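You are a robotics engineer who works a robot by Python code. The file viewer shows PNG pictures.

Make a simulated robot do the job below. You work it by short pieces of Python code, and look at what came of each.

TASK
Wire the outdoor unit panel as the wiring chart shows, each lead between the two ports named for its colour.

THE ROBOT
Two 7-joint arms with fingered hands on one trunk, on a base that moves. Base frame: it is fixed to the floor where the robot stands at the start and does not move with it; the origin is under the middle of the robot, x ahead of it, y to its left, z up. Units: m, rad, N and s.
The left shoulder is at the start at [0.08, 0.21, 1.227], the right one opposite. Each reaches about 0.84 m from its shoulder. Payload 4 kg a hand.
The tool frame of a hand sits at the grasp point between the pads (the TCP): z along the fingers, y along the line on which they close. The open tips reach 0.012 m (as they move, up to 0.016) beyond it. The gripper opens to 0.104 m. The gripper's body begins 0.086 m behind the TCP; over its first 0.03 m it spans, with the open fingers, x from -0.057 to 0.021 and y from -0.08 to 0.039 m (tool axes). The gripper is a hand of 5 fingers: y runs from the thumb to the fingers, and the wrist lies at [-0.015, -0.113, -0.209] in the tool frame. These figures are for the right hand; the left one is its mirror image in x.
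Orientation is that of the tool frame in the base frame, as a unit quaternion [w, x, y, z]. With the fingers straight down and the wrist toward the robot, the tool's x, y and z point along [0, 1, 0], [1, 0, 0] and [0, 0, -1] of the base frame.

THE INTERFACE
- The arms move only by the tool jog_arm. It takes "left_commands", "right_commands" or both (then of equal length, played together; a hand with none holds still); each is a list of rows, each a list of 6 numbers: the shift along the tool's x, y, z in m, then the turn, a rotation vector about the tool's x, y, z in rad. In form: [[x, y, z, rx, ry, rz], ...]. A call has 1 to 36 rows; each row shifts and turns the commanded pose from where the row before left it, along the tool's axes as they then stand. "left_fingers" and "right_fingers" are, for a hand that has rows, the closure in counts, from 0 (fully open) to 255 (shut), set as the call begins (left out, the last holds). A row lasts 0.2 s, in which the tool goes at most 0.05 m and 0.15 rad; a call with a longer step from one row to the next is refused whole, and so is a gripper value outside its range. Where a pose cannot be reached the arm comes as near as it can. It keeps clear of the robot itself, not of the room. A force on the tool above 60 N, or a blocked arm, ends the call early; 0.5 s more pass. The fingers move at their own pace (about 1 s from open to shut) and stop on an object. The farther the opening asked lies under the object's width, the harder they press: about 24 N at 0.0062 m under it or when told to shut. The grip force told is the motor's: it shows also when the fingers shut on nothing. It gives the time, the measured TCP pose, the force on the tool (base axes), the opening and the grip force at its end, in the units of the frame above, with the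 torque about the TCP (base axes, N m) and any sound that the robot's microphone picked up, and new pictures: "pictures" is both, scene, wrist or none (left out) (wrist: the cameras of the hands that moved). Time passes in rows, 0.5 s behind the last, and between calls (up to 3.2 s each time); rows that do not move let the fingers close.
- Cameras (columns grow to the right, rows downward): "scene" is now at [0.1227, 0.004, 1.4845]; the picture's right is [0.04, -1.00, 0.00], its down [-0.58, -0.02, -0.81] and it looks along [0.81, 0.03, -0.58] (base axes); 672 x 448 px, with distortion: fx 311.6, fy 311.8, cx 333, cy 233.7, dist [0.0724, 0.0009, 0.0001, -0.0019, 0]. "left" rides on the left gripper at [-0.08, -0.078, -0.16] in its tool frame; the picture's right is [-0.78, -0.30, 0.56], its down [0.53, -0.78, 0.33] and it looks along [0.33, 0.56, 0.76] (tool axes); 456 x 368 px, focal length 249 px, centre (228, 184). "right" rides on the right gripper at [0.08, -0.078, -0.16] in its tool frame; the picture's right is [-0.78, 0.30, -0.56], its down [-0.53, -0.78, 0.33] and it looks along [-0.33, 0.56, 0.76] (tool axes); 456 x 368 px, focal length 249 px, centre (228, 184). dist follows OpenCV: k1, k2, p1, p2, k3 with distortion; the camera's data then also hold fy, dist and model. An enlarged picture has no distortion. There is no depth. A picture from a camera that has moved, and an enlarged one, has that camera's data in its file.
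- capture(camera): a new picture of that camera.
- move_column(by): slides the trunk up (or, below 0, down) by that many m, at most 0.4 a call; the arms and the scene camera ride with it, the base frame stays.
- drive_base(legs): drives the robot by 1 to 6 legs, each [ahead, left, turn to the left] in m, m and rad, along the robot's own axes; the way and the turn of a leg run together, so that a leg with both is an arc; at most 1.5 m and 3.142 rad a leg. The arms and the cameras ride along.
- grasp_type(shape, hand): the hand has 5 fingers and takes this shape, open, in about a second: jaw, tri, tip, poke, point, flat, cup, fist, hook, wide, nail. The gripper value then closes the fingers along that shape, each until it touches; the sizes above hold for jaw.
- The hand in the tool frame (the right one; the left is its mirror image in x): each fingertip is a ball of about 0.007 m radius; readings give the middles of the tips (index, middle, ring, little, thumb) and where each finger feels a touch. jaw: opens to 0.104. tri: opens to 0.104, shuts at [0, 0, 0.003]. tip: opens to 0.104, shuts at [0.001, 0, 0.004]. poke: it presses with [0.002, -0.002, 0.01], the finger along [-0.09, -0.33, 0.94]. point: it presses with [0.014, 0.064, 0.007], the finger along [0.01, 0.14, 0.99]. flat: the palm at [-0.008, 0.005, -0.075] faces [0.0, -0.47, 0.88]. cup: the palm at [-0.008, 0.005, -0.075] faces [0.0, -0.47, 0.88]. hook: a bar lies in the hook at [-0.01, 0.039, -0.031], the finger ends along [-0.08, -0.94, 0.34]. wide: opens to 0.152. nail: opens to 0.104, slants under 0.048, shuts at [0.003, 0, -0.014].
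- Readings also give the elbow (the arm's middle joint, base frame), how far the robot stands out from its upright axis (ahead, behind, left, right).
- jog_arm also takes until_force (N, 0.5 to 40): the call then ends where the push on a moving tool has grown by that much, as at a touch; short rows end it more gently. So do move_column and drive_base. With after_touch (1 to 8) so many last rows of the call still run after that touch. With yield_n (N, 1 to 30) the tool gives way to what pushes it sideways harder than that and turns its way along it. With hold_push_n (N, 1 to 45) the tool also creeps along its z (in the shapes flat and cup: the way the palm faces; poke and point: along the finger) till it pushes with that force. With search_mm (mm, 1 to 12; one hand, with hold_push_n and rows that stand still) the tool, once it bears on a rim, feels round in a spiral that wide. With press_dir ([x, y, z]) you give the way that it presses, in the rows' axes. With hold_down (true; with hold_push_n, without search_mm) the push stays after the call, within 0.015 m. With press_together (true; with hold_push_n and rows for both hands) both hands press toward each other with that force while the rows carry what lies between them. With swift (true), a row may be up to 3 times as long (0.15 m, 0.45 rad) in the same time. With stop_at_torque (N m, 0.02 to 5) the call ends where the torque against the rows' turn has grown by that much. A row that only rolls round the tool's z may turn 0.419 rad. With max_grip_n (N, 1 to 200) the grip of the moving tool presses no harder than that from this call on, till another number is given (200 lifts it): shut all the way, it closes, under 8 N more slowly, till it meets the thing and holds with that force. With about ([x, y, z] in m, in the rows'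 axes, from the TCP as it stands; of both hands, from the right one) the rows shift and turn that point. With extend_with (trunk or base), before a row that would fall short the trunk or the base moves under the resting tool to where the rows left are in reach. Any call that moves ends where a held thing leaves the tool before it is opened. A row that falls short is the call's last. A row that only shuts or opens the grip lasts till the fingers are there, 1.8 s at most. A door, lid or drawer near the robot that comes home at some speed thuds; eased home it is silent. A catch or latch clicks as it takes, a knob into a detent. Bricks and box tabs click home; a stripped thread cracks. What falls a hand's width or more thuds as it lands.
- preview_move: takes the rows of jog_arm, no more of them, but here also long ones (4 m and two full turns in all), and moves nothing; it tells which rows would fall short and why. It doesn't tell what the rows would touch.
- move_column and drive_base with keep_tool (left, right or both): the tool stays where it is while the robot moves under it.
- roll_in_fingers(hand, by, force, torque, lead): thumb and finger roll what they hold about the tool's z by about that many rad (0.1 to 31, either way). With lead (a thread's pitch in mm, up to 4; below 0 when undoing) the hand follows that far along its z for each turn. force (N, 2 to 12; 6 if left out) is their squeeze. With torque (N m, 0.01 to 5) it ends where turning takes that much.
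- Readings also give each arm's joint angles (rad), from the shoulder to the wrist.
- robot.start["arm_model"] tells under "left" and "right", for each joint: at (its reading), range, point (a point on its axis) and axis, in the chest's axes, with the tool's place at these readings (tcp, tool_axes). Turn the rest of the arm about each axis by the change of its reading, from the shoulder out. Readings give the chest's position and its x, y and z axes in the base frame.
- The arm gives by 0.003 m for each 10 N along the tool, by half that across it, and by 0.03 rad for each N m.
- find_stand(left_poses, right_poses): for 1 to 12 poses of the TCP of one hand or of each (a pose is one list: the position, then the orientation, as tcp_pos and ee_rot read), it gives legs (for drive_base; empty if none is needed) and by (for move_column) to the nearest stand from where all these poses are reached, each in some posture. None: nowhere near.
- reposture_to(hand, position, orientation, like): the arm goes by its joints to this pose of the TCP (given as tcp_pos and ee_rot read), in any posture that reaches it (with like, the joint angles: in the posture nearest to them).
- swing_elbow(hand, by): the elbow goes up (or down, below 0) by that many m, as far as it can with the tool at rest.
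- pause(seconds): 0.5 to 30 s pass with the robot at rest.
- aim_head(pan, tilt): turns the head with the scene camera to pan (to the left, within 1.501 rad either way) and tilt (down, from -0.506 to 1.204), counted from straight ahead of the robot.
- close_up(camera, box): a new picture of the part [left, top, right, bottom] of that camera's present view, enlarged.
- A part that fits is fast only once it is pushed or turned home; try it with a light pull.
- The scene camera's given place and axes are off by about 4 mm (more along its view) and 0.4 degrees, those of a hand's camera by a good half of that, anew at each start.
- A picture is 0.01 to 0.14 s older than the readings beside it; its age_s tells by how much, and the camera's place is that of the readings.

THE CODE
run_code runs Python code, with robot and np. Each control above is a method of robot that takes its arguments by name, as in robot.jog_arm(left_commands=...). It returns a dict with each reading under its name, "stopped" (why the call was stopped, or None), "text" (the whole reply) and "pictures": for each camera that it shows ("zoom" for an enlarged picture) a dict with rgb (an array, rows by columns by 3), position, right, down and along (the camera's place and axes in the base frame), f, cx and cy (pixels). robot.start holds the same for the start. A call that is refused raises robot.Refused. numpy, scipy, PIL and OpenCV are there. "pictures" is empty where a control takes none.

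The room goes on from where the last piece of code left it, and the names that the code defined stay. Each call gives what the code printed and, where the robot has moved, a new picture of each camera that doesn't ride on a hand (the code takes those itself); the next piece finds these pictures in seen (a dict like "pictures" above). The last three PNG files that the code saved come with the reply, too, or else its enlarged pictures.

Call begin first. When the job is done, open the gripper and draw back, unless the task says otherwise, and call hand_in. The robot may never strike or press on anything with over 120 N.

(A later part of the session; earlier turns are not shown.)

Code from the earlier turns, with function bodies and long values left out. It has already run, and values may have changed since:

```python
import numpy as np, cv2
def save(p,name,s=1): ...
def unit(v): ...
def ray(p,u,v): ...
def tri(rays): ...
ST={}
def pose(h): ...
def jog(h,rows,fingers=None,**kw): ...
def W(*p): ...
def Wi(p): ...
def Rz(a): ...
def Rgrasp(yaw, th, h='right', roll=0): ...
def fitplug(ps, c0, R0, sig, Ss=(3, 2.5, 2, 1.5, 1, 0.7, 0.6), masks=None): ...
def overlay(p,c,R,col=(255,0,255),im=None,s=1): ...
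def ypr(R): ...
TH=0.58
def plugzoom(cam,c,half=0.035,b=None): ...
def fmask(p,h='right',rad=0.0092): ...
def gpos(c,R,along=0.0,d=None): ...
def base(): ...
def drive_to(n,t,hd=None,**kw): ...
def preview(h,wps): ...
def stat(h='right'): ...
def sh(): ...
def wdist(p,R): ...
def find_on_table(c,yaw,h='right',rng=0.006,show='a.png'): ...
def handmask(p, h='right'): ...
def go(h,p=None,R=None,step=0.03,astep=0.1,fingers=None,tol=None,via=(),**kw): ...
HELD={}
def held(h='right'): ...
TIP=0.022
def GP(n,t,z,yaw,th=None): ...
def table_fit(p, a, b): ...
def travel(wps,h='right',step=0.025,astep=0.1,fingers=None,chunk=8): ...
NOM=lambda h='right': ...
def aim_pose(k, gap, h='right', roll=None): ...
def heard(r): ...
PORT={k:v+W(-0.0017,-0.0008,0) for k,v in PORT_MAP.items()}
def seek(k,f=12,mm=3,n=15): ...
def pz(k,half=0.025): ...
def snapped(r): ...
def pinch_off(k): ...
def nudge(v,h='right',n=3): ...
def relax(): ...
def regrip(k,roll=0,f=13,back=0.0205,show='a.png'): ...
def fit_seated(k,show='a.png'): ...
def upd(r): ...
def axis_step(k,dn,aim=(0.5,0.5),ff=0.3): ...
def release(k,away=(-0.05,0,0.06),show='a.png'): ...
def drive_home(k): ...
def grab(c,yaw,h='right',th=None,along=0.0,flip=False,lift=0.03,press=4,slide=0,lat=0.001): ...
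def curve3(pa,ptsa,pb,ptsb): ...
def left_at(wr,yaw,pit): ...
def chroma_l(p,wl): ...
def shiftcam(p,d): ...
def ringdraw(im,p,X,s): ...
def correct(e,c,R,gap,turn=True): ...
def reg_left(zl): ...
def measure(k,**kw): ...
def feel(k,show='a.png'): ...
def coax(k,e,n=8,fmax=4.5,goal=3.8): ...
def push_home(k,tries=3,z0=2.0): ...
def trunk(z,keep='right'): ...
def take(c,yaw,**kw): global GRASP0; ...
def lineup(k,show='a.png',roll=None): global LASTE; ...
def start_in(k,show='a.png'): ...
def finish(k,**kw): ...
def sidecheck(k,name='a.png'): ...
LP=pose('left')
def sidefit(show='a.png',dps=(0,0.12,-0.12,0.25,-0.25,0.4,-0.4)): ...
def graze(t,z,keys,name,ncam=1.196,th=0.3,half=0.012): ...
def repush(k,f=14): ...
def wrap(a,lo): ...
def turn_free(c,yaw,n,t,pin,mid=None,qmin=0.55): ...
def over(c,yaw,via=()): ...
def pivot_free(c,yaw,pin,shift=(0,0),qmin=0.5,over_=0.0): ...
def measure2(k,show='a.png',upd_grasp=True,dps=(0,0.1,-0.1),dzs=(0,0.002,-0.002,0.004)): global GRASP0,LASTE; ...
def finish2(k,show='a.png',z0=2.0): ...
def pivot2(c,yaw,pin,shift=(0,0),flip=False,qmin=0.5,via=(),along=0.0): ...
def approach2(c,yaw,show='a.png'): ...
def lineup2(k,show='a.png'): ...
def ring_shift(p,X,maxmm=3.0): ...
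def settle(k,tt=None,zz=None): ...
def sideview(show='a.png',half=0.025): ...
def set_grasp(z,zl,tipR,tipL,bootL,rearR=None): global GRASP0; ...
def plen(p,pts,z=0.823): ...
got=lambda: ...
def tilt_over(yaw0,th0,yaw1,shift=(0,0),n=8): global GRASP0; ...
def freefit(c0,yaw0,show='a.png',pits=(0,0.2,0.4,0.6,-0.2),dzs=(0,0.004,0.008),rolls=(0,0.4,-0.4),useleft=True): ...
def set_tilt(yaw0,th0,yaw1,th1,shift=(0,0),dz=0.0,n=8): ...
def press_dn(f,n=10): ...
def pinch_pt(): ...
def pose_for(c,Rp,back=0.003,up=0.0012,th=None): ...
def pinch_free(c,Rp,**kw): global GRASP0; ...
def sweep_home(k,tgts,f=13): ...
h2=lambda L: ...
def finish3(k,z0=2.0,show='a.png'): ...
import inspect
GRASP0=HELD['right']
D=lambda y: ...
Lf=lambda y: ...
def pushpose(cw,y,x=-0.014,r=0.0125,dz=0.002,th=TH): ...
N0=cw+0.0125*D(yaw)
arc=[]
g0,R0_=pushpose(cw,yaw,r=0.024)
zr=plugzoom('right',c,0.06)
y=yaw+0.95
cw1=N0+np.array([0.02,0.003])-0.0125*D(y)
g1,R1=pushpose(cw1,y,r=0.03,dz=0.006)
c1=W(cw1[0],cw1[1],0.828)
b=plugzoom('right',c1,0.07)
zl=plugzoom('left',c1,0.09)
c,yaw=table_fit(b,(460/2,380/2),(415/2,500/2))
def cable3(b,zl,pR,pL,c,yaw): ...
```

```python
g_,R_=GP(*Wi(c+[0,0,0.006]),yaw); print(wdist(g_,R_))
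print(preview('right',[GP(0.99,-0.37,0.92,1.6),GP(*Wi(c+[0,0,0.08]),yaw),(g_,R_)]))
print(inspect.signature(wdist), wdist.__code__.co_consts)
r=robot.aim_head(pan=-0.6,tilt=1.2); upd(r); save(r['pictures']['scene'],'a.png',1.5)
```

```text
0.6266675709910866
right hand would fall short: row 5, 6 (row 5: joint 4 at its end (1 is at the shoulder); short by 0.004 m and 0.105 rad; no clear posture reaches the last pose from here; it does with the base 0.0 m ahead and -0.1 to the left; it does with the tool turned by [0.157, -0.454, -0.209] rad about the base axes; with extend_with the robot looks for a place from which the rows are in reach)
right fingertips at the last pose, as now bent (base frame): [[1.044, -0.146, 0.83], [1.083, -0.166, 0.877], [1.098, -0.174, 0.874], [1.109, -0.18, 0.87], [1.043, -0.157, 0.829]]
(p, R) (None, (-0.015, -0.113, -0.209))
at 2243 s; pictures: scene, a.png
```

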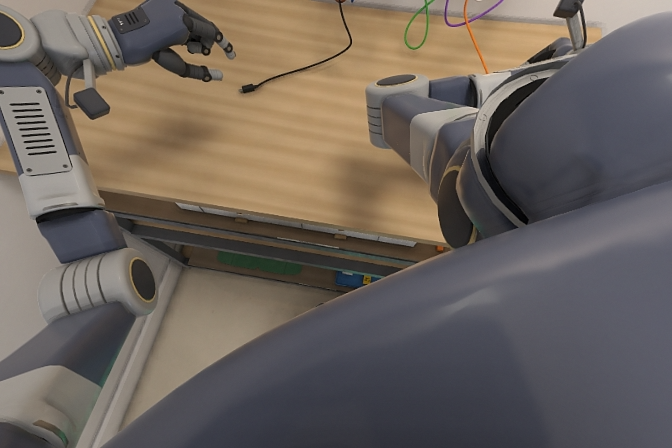

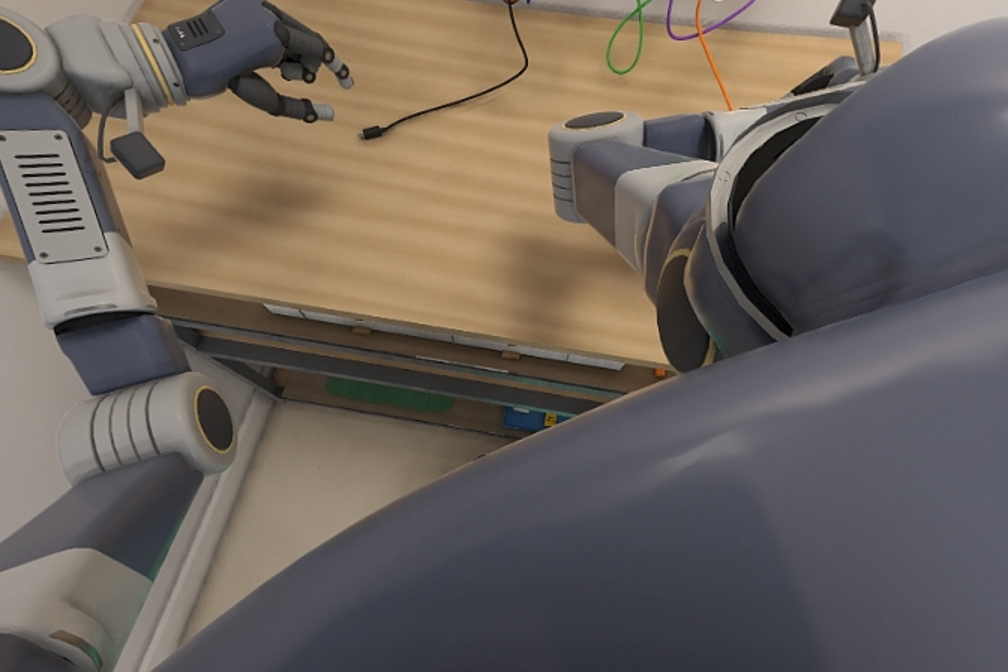

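```python
upd(robot.aim_head(pan=-0.77,tilt=0.62))
print('left elbow',Wi(ST['left_elbow']) if 'left_elbow' in ST else [k_ for k_ in ST if 'elbow' in k_])
travel([GP(0.95,-0.37,0.96,1.0)],step=0.015); stat()
drive_to(0.317,-0.177); stat()
print('left elbow',Wi(ST['left_elbow']) if 'left_elbow' in ST else None, Wi(pose('left')[0]))
```

```text
left elbow [0.4194 0.2005 0.9713]
travel: err 0.0018 0.007 lowest elbow 1.0266
tcp [ 0.9515 -0.3694  0.9591] q [ 0.52  1.08  1.34  1.83 -0.27 -1.74 -0.46] elbow [ 0.768 -0.137  1.027] w 0.0 F 7.8 t 2246.6
base (array([ 0.3195, -0.1765]), np.float64(0.7729392357797955))
tcp [ 0.9544 -0.422   0.9591] q [ 0.52  1.08  1.34  1.83 -0.27 -1.74 -0.46] elbow [ 0.771 -0.186  1.026] w 0.0 F 8.1 t 2248.2
left elbow [0.4221 0.1488 0.9722] [0.8014 0.1049 0.9962]
at 2248 s; pictures: scene
```

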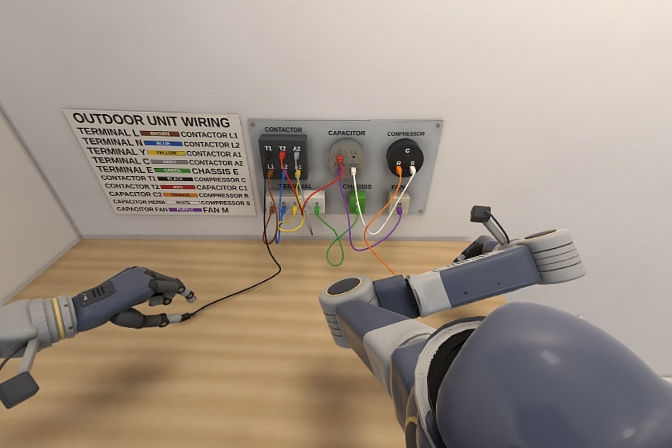

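```python
upd(robot.swing_elbow(hand='right',by=0.1)); stat()
trunk(1.11,keep='both'); stat()
g_,R_=GP(*Wi(c+[0,0,0.006]),yaw); print(wdist(g_,R_))
wps=[GP(0.965,-0.385,0.93,1.8),GP(*Wi(c+[0,0,0.085])[:3],yaw)]
print(preview('right',wps+[(g_,R_)]))
print('left elbow',Wi(ST['left_elbow']), Wi(pose('left')[0]))
```

```text
tcp [ 0.9543 -0.4216  0.9591] q [ 0.49  1.42  1.61  1.83 -0.57 -1.61 -0.77] elbow [ 0.798 -0.169  1.122] w 0.0 F 7.9 t 2249.2
chest z 1.114 left z 0.9963
tcp [ 0.9538 -0.4228  0.9602] q [ 0.5   1.52  1.48  1.84 -0.7  -1.68 -0.7 ] elbow [ 0.803 -0.172  1.097] w 0.0 F 7.9 t 2250.9
0.5904102318903263
every row is in reach
right fingertips at the last pose, as now bent (base frame): [[1.043, -0.147, 0.831], [1.082, -0.167, 0.877], [1.098, -0.175, 0.874], [1.109, -0.181, 0.871], [1.043, -0.157, 0.83]]
left elbow [0.4348 0.1588 0.9394] [0.801  0.1053 0.9963]
at 2251 s; pictures: scene
```

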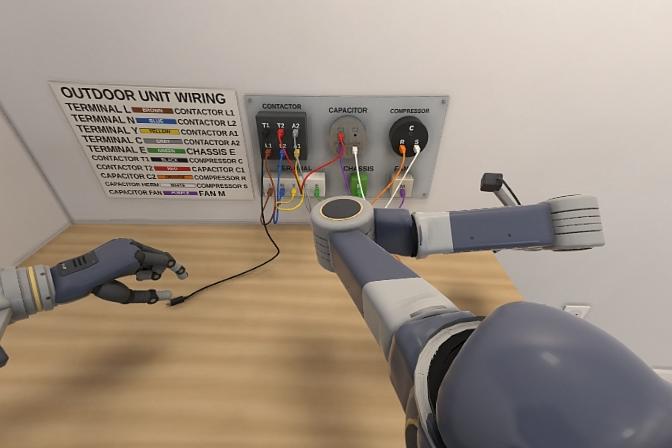

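```python
jog('right',[[0.]*6]*2,fingers=200,max_grip_n=200)
gA,RA=GP(*Wi(c+[0,0,0.075]),yaw); gA=gA+W(*(0.012*D(yaw)),0)-0.012*RA[:,1]
travel([wps[0],(gA,RA)],step=0.012); stat()
b=plugzoom('right',c,0.07); zl=plugzoom('left',c+[0,0,0.04],0.10); save(b,'a.png',2); save(zl,'b.png',2)
c1,y1,q1,im1=find_on_table(c,yaw,'right',rng=0.008,show=None); save(im1,'c.png')
```

```text
travel: err 0.0026 0.004 lowest elbow 1.1213
tcp [ 0.9885 -0.3405  0.9033] q [ 0.93  1.59  1.87  0.56 -1.21 -2.   -1.43] elbow [ 0.818 -0.301  1.121] w 0.0233 F 0.1 t 2257.6
fit [ 1.0033 -0.3325  0.8272] yaw 2.575 q 0.34
at 2258 s; pictures: scene, a.png, b.png, c.png
```

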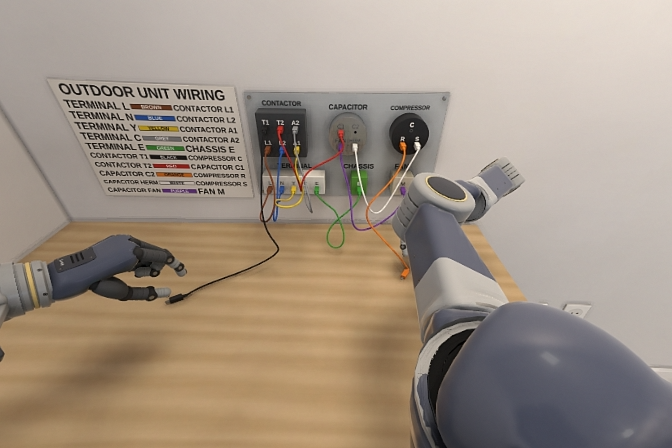

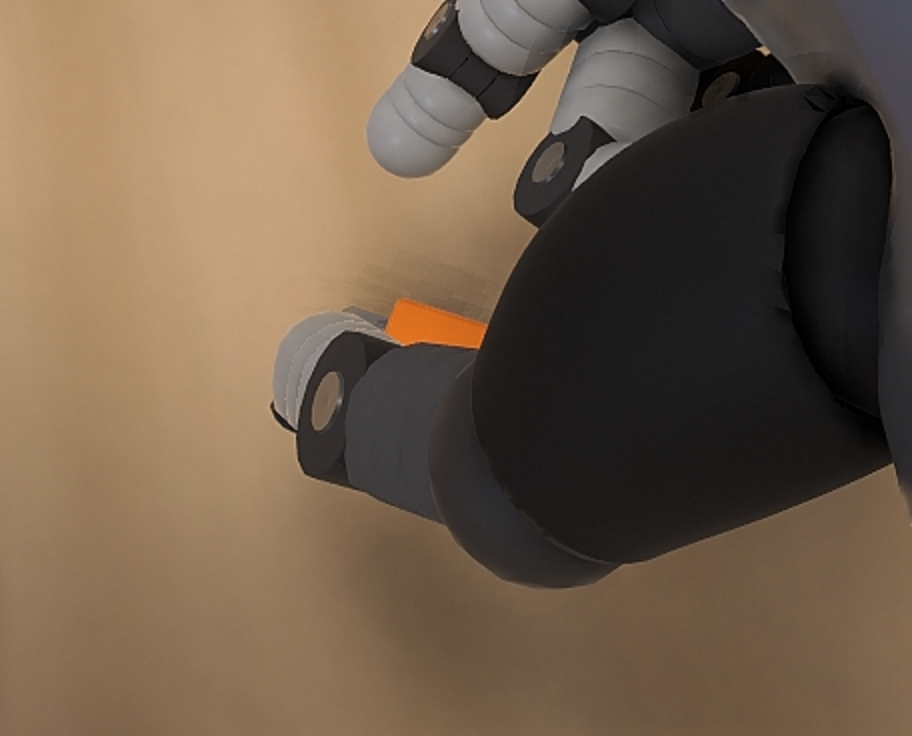

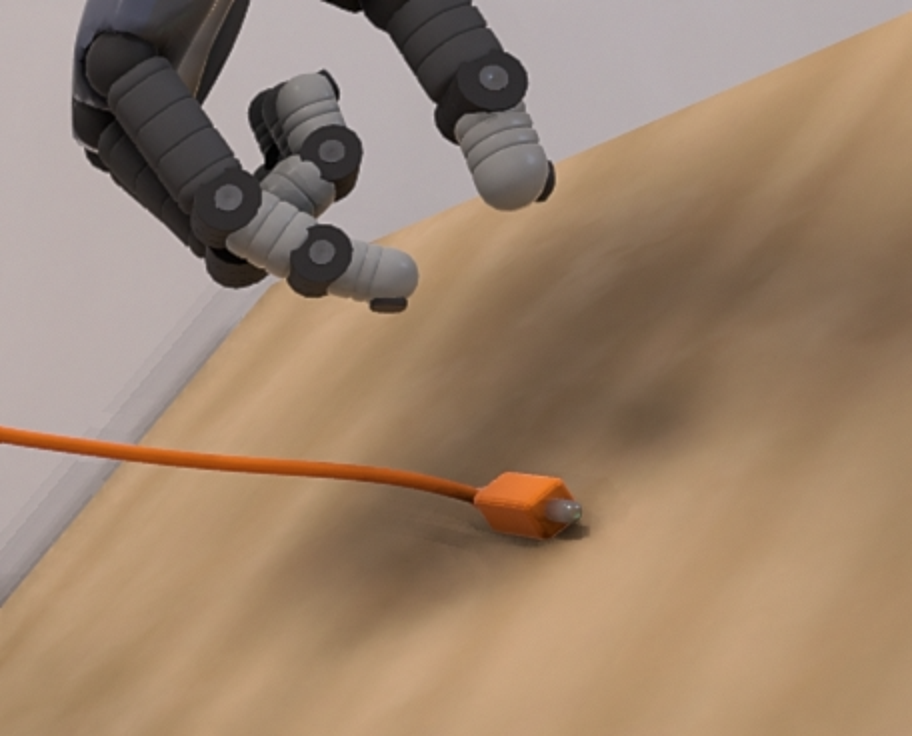

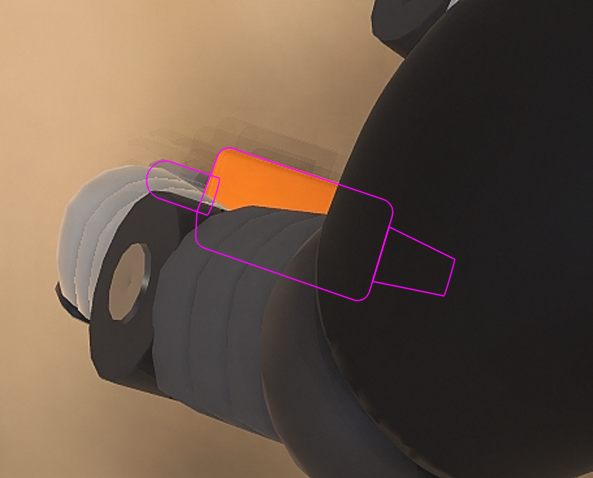

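```python
def look2(c,name):
    zr=plugzoom('right',c,0.04); zl=plugzoom('left',c+[0,0,0.02],0.06); save(np.concatenate([zr['rgb'],zl['rgb']],1),name,1.4)
c,yaw=c1,2.59
R=Rgrasp(yaw,TH); g=gpos(c,R); fw=W(*D(yaw),0)
go('right',g+[0,0,0.035]+0.006*fw-0.008*R[:,1],R,step=0.006,fingers=202)
look2(c,'a.png')
c1,y1,q1,im1=find_on_table(c,yaw,'right',rng=0.005,show=None)
R=Rgrasp(y1,TH); g=gpos(c1,R)
go('right',g+[0,0,0.014]+0.003*fw-0.002*R[:,1],R,step=0.004)
look2(c,'b.png')
c2,y2,q2,im2=find_on_table(c1,y1,'right',rng=0.005,show=None)
save(np.concatenate([im1,im2],1),'c.png'); stat()
```

```text
fit [ 1.0038 -0.3322  0.8272] yaw 2.576 q 0.52
fit [ 1.0047 -0.3332  0.8272] yaw 2.578 q 0.55
tcp [ 1.0017 -0.333   0.8478] q [ 0.98  1.48  1.88  0.41 -1.16 -1.89 -1.38] elbow [ 0.816 -0.313  1.086] w 0.0229 F 0.0 t 2261.2
at 2261 s; pictures: scene, a.png, b.png, c.png
```

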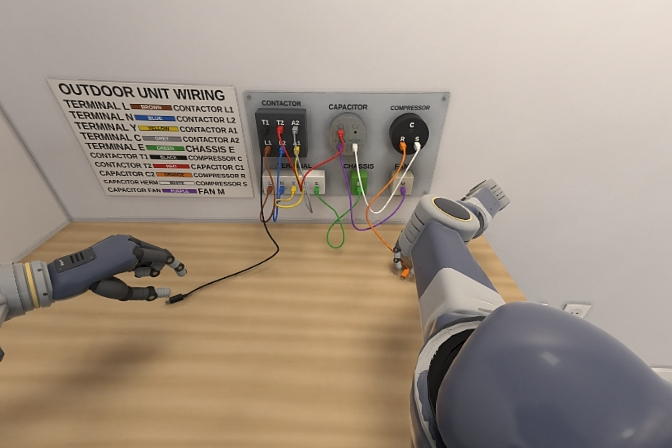

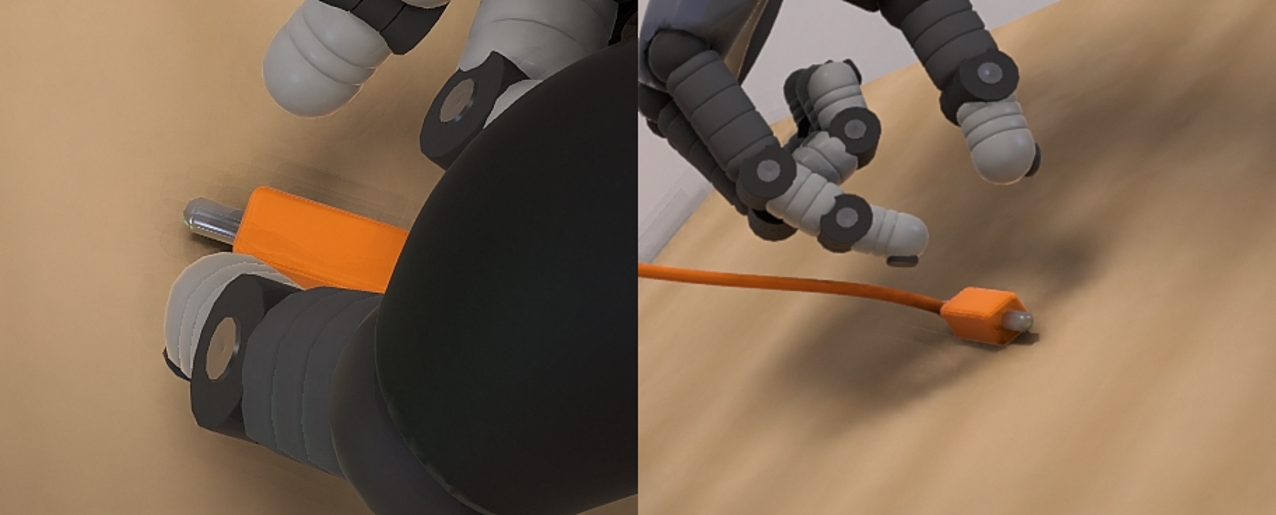

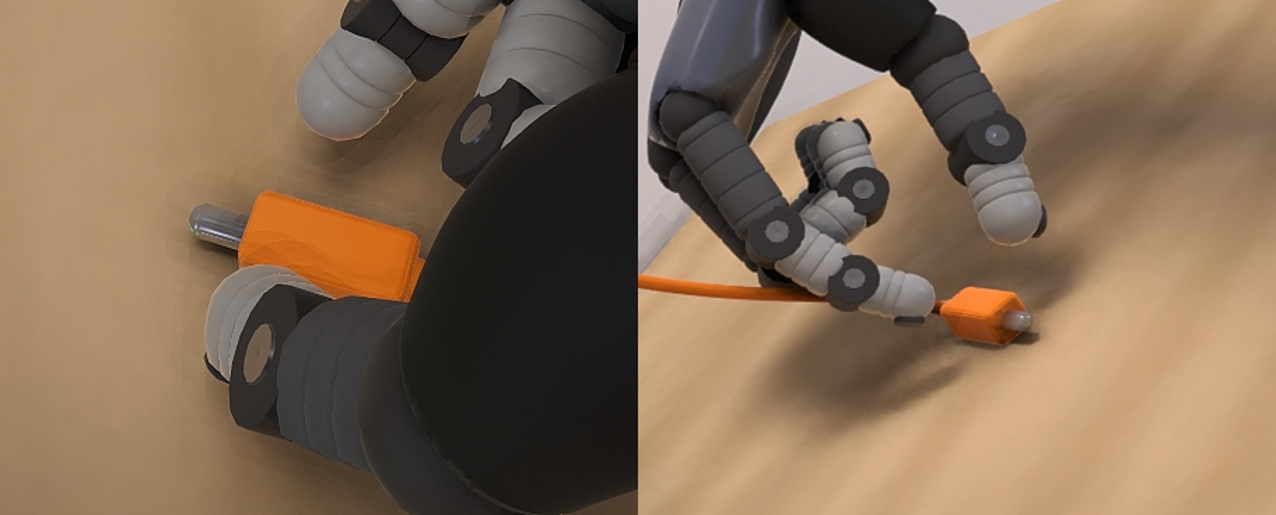

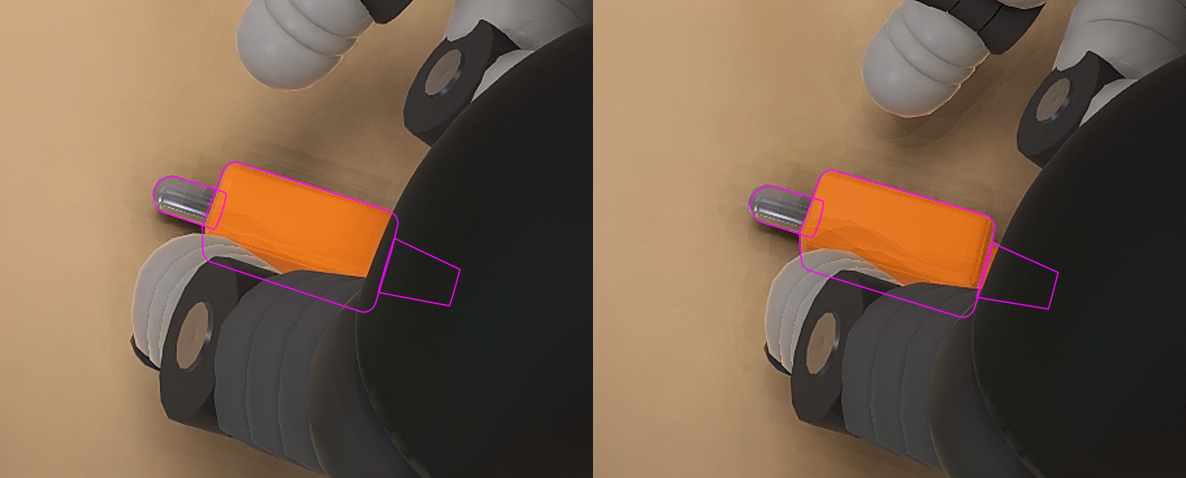

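```python
ok=take(c2,y2,lift=0.02); print(ok); stat()
c0,R0=held('right'); zr=plugzoom('right',c0,0.03); zl=plugzoom('left',c0,0.04)
save(np.concatenate([overlay(zr,c0,R0,s=1.4),overlay(zl,c0,R0,s=1.4)],1),'a.png')
```

```text
touch at [ 1.0098 -0.334   0.8312] aim [ 1.0095 -0.335   0.833 ]
z 0.8305 w 0.0104 in hand [0.0026 0.0005 0.0056] Fz 2.6
True
tcp [ 1.0104 -0.3342  0.8517] q [ 1.02  1.47  1.86  0.32 -1.13 -1.87 -1.33] elbow [ 0.814 -0.327  1.082] w 0.0093 F 10.7 t 2269.7
at 2270 s; pictures: scene, a.png
```

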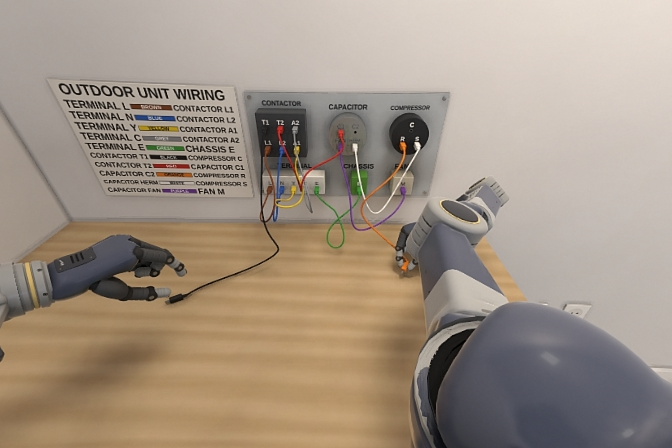

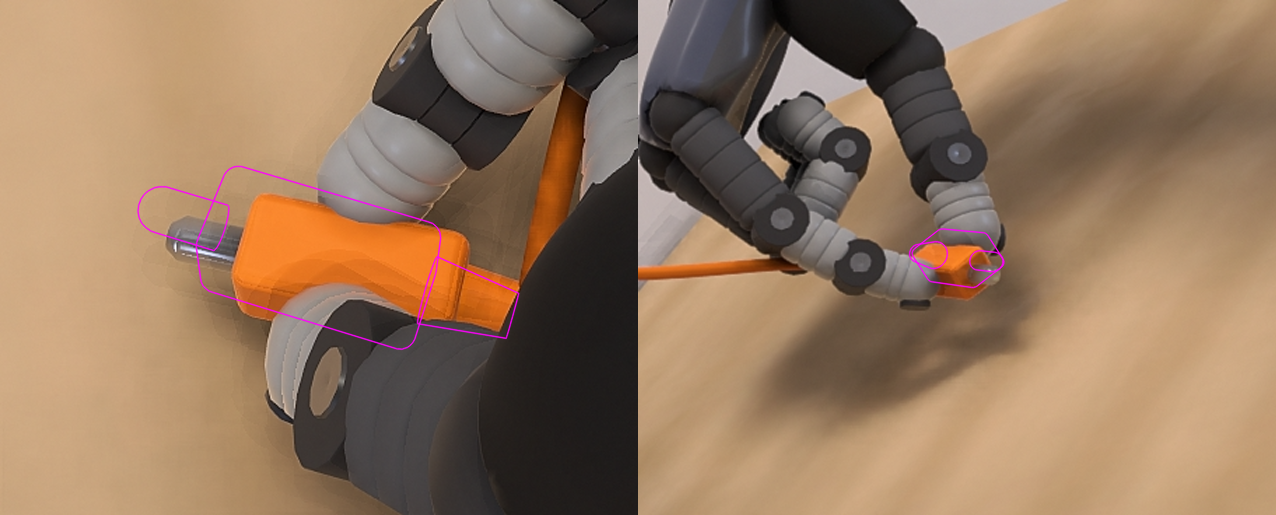

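```python
k='C2'
travel([GP(0.995,-0.325,0.90,2.5)],step=0.008)
upd(robot.move_column(by=0.115)); stat()
wps=[GP(0.99,-0.31,1.10,2.3)]
print(preview('right',wps+[GP(1.01,-0.29,1.14,1.5),GP(1.05,-0.25,1.15,0.8),GP(1.10,-0.21,1.145,0.45)]))
travel(wps,step=0.008); stat()
c0,R0=held('right'); zr=plugzoom('right',c0,0.03); zl=plugzoom('left',c0+W(0.06,0,-0.05),0.16)
save(np.concatenate([overlay(zr,c0,R0,s=1.4),overlay(zl,c0,R0,s=1.4)],1),'a.png')
print(Wi(pose('left')[0]))
```

```text
travel: err 0.0028 0.005 lowest elbow 1.1164
tcp [ 0.995  -0.3275  1.0148] q [ 0.87  1.6   1.85  0.67 -1.16 -1.97 -1.39] elbow [ 0.822 -0.279  1.237] w 0.0093 F 11.3 t 2273.7
every row is in reach
right fingertips at the last pose, as now bent (base frame): [[1.128, -0.018, 1.143], [1.086, -0.032, 1.19], [1.07, -0.041, 1.187], [1.059, -0.046, 1.185], [1.113, -0.002, 1.143]]
travel: err 0.0016 0.003 lowest elbow 1.2883
tcp [ 0.9892 -0.3089  1.1009] q [ 0.72  1.79  1.8   0.97 -1.18 -2.   -1.28] elbow [ 0.807 -0.241  1.295] w 0.0093 F 10.7 t 2276.7
[0.8    0.1048 1.11  ]
at 2277 s; pictures: scene, a.png
```

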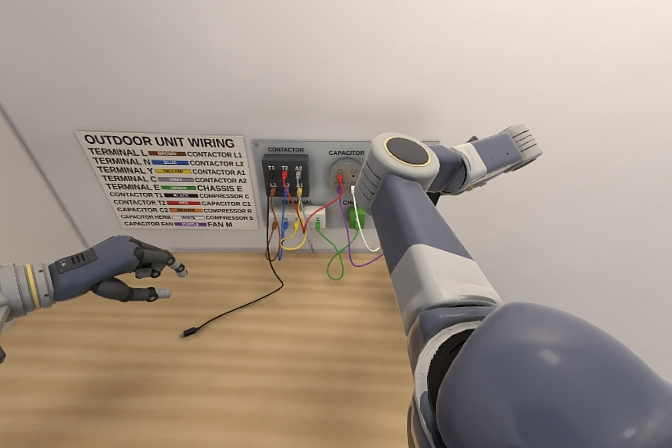

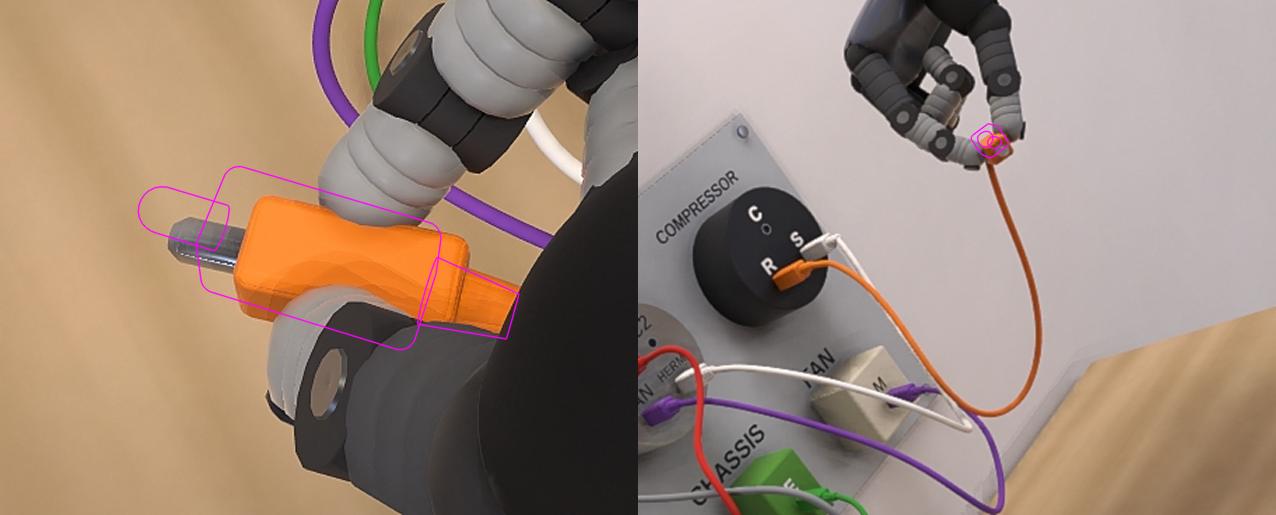

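```python
travel([GP(1.01,-0.29,1.14,1.5),GP(1.05,-0.25,1.15,0.8),GP(1.10,-0.21,1.145,0.45)],step=0.008,astep=0.08); stat()
travel([(W(0.80,0.20,1.09),LP[1])],h='left')
z,zl=sideview()
```

```text
travel: err 0.0013 0.003 lowest elbow 1.2397
tcp [ 1.0993 -0.211   1.1445] q [-0.17  1.62  1.32  1.4  -1.6  -0.98  0.86] elbow [ 0.683 -0.015  1.24 ] w 0.0093 F 10.6 t 2284.2
travel: err 0.0036 0.003 lowest elbow 1.0955
reg [3.6378 0.5706] 1 -> mm [1.6436 0.2578]
at 2286 s; pictures: scene, a.png, b.png
```

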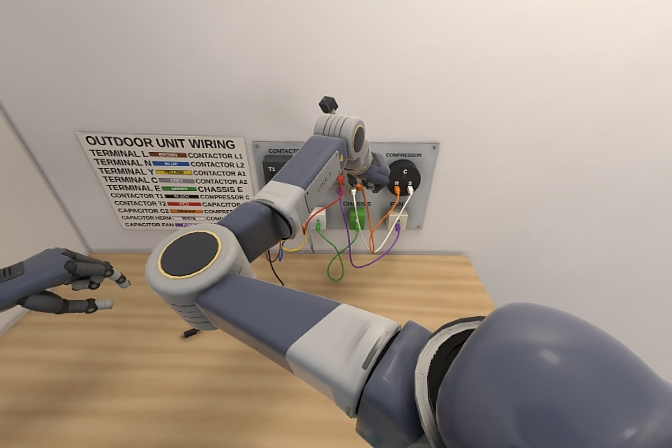

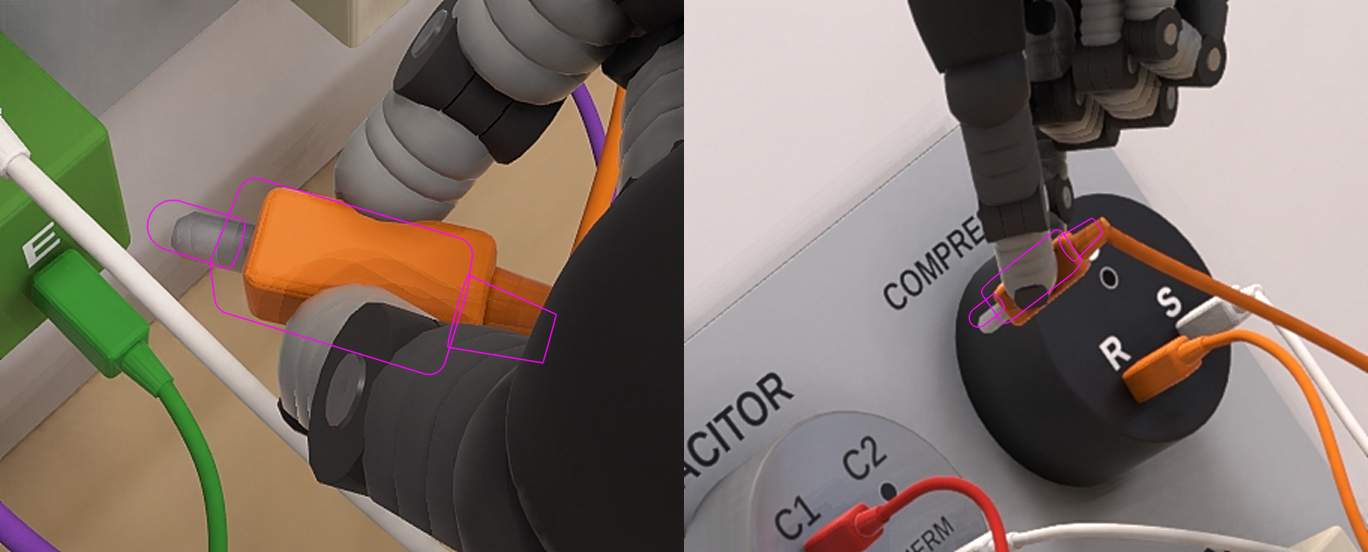

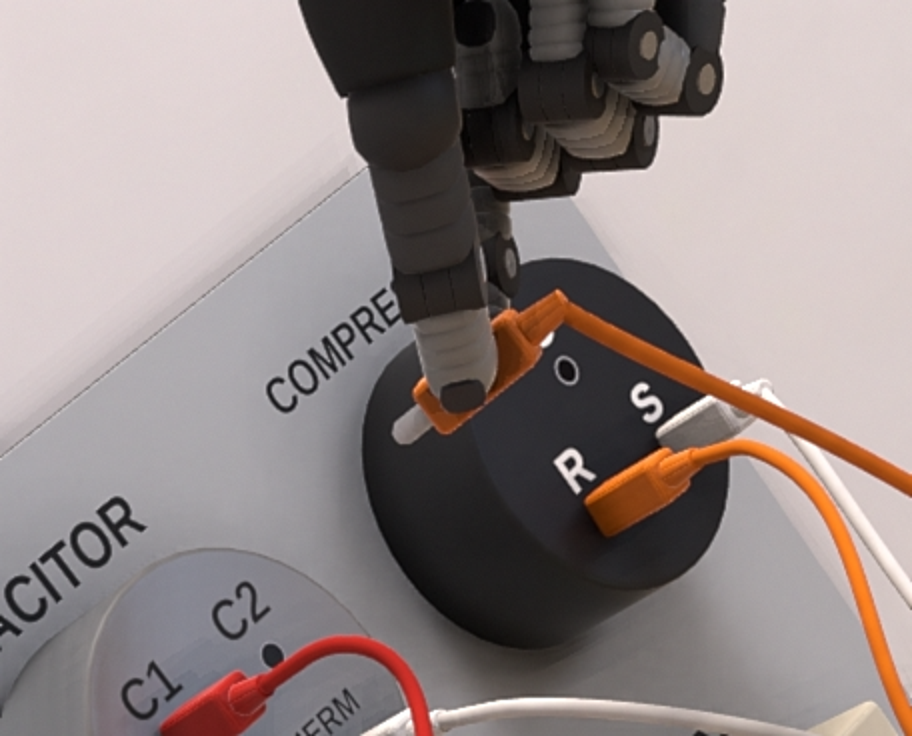

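```python
GRASP0=HELD['right']=(GRASP0[0],GRASP0[1]@Rz(0.09))
set_grasp(z,zl,(172/1.5,230/1.5),(394/2,439/2),(563/2,300/2))
c0,R0=held('right')
z['chr']=chroma_l(z,0.05); zl['chr']=chroma_l(zl,0.12)
m=fmask(z,'right',0.0078)|handmask(z); ml=fmask(zl,'right',0.0088)
cf,Rf,qf=fitplug([z,zl],c0,R0,[.002,.002,.002,.15,.15,.15],Ss=(3,2,1.2,0.7,0.5),masks=[m,ml])
print((Wi(cf)-Wi(c0))*1000,ypr(R0),ypr(Rf),qf)
save(np.concatenate([overlay(z,c0,R0,s=1.5),overlay(zl,c0,R0,s=1.5)],1),'a.png')
save(np.concatenate([overlay(z,cf,Rf,s=1.5),overlay(zl,cf,Rf,s=1.5)],1),'b.png')
```

```text
tip shift [-0.2 -2.8 -2.8] [0.0007 0.0007] len 0.0449 pitch -0.027 was [ 0.543  0.004 -0.004]
held [0.3 2.9 6.7]
[-1.3605 -0.1398 -0.248 ] [ 0.5425 -0.0266 -0.0038] [ 0.505  -0.0438 -0.1047] 0.4294478527607362
at 2286 s; pictures: a.png, b.png
```

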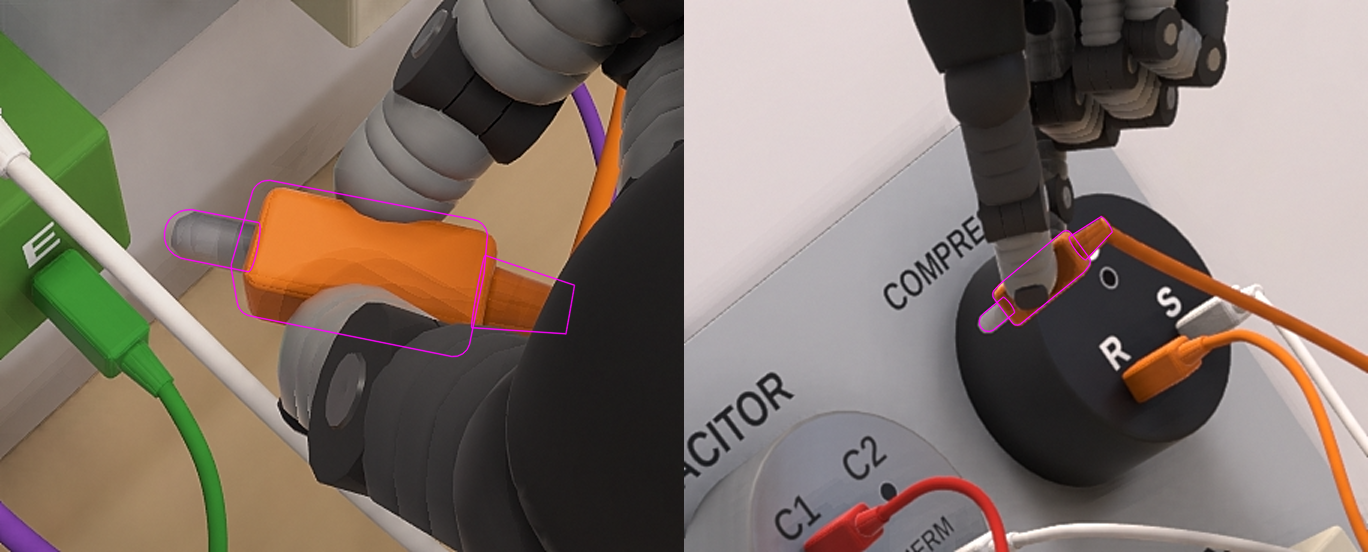

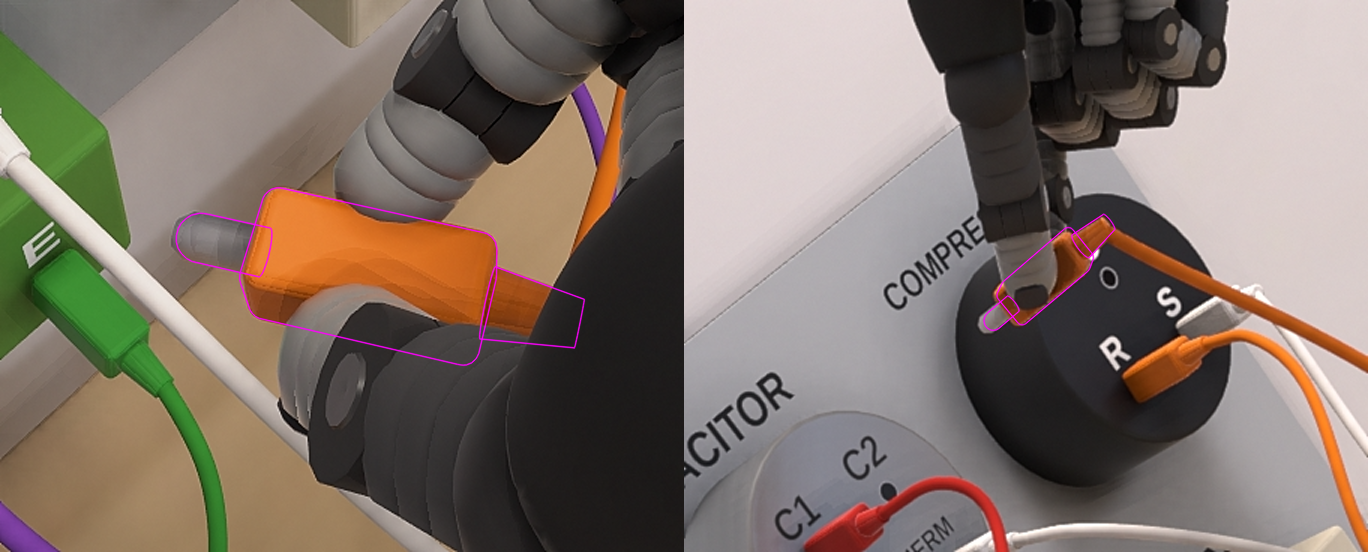

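```python
tp,tR=pose('right'); ft=np.array(ST['right_fingertips']); mid=(ft[0]+ft[4])/2; cl=tR.T@(cf-tp)
print('mid',mid*1000,'plug',cl*1000)
rr=tR.T@unit(z['position']-cf); s_=0.5*(mid[1]-cl[1])/rr[1]; cl2=cl+s_*rr; print(cl2*1000)
GRASP0=HELD['right']=(cl2,tR.T@Rf)
t_,z_=Wi(PORT[k])[1:]
wps=[GP(1.125,t_,z_+0.02,0),aim_pose(k,0.03)]
print(preview('right',wps+[aim_pose(k,-0.009)]), wdist(*aim_pose(k,-0.009)))
travel(wps,step=0.008)
stat()
e=lineup(k,show='b.png'); sidecheck(k); print(e, pinch_off(k))
```

```text
mid [-0.1  0.   3. ] plug [-0.9079  2.4656  6.1782]
[0.3325 1.2328 3.6399]
every row is in reach
right fingertips at the last pose, as now bent (base frame): [[1.213, -0.002, 1.113], [1.168, 0.006, 1.159], [1.15, 0.006, 1.155], [1.137, 0.006, 1.152], [1.208, 0.019, 1.114]] 0.5734478042902268
travel: err 0.0012 0.003 lowest elbow 1.2
tcp [ 1.1508 -0.207   1.1151] q [ 0.04  1.49  1.16  0.82 -1.92 -1.28  1.83] elbow [ 0.732 -0.059  1.202] w 0.0093 F 10.6 t 2288.4
held [-0.4 -1.   3.2] tip-hole [-12.2   0.6   1.9] yaw,pitch [-0.004 -0.003] q 0.42 ring [-0.3  1.2  0. ] 0.5 left [3.6 0.5] 1 g 10.5
held [-0.8  1.   2.7] tip-hole [-3.8  0.8 -1.7] yaw,pitch [-0.001 -0.003] q 0.44 ring [ 0.2 -0.5  0. ] 0.46 left [3.6 0.5] 1 g 11.4
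held [-0.2 -0.5  3.3] tip-hole [-4.2  0.5  0.8] yaw,pitch [-0.002 -0.003] q 0.44 ring [0.5 0.9 0. ] 0.46 left [3.7 0.6] 1 g 10.8
[-4.2114  0.5124  0.8328] [-25.8614   0.8949   1.2226]
at 2291 s; pictures: scene, b.png, a.png
```

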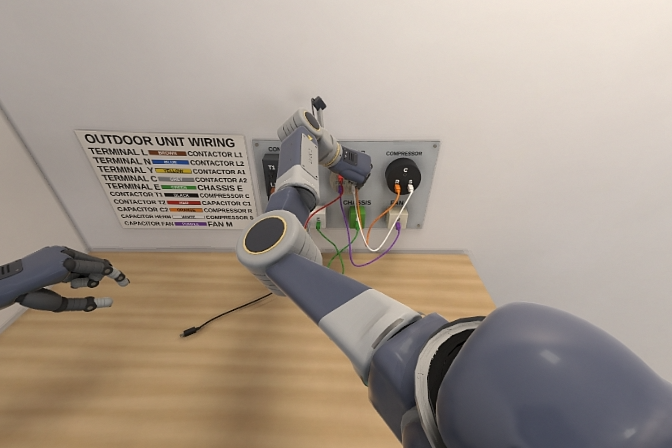

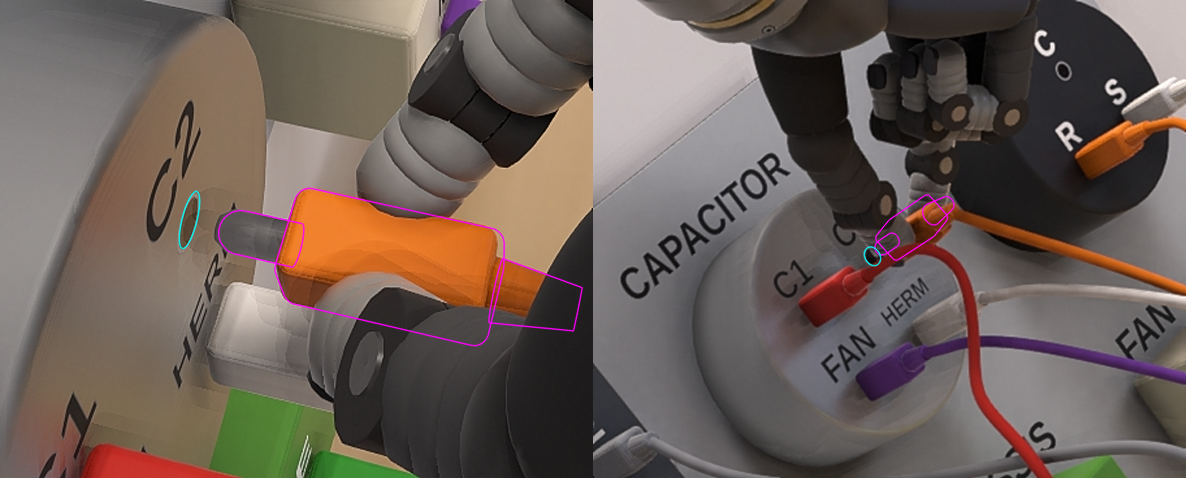

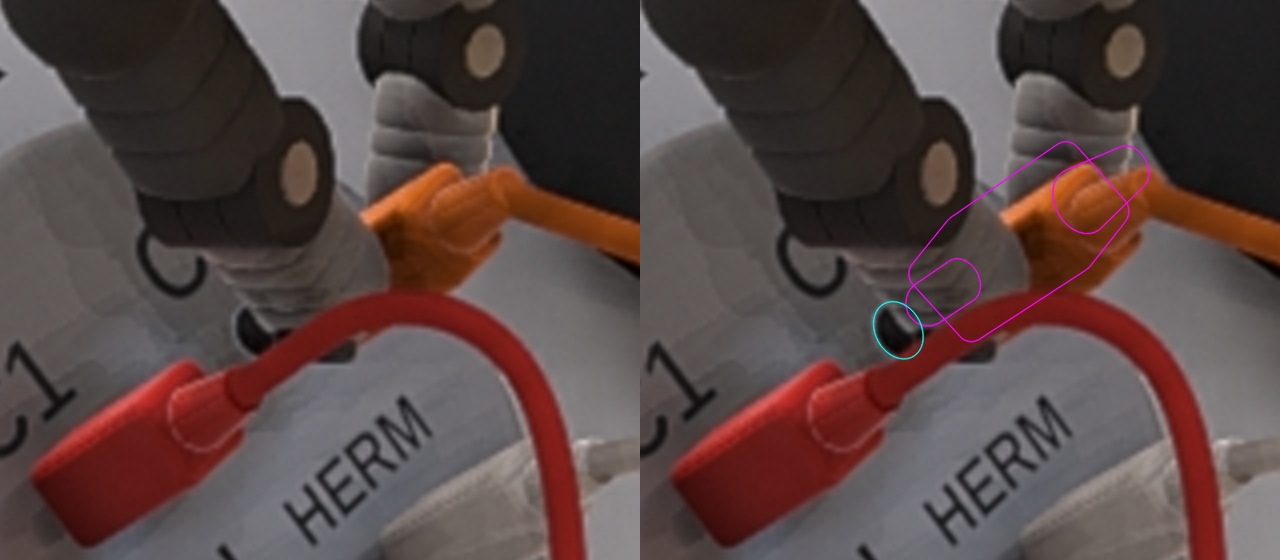

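```python
cl,Rl=HELD['right']; cl=cl-0.0033*rr; GRASP0=HELD['right']=(cl,Rl); print(cl*1000)
nudge((0,0.0007,0.0022))
c0,R0=held('right'); print((Wi(c0+R0[:,0]*TIP)-Wi(PORT[k]))*1000, pinch_off(k))
sidecheck(k,'c.png')
e=start_in(k,show='b.png'); print(e,pinch_off(k))
```

```text
[-1.5471  0.7871  6.0355]
[-3.6303 -0.6107 -0.7489] [-26.1828   0.2417   2.6226]
first touch: tip by arm [ 2.6 -1.7  2.3] F [-0.2 -0.5 -0.2] pinch [-19.6  -2.3   2.7]
held [-2.5  0.8  5.4] tip-hole [ 1.9 -0.4 -1. ] yaw,pitch [ 0.1   -0.016] q 0.47 ring [0.3 0.4 0. ] 0.42 left [3.9 0.2] 1 g 20.9
  tip [ 0.6 -0.9  1.7] F [-1.7  0.1  0.2] g 10.4
  tip [0.9 1.8 1.5] F [-2.8 -0.2  0.5] g 24.0
  tip [1.2 1.5 1.8] F [-2.8 -0.9  0.6] g 24.1
  tip [2.  0.8 1.7] F [-3.4 -0.5  0. ] g 23.7
  tip [2.1 0.8 1.8] F [-3.5 -0.1 -0.2] g 23.6
  tip [2.1 0.8 1.8] F [-3.1 -0.1 -0.1] g 24.1
  tip [3.  0.6 3.5] F [-4.9 -0.1  0.1] g 24.4
held [-3.   1.3  4.9] tip-hole [2.3 0.9 1.9] yaw,pitch [ 0.089 -0.016] q 0.42 ring [0.  0.2 0. ] 0.42 left [3.6 0.7] 1 g 24.4
[2.2862 0.8997 1.9205] [-18.2866  -0.3184   5.6996]
at 2303 s; pictures: scene, c.png, b.png
```

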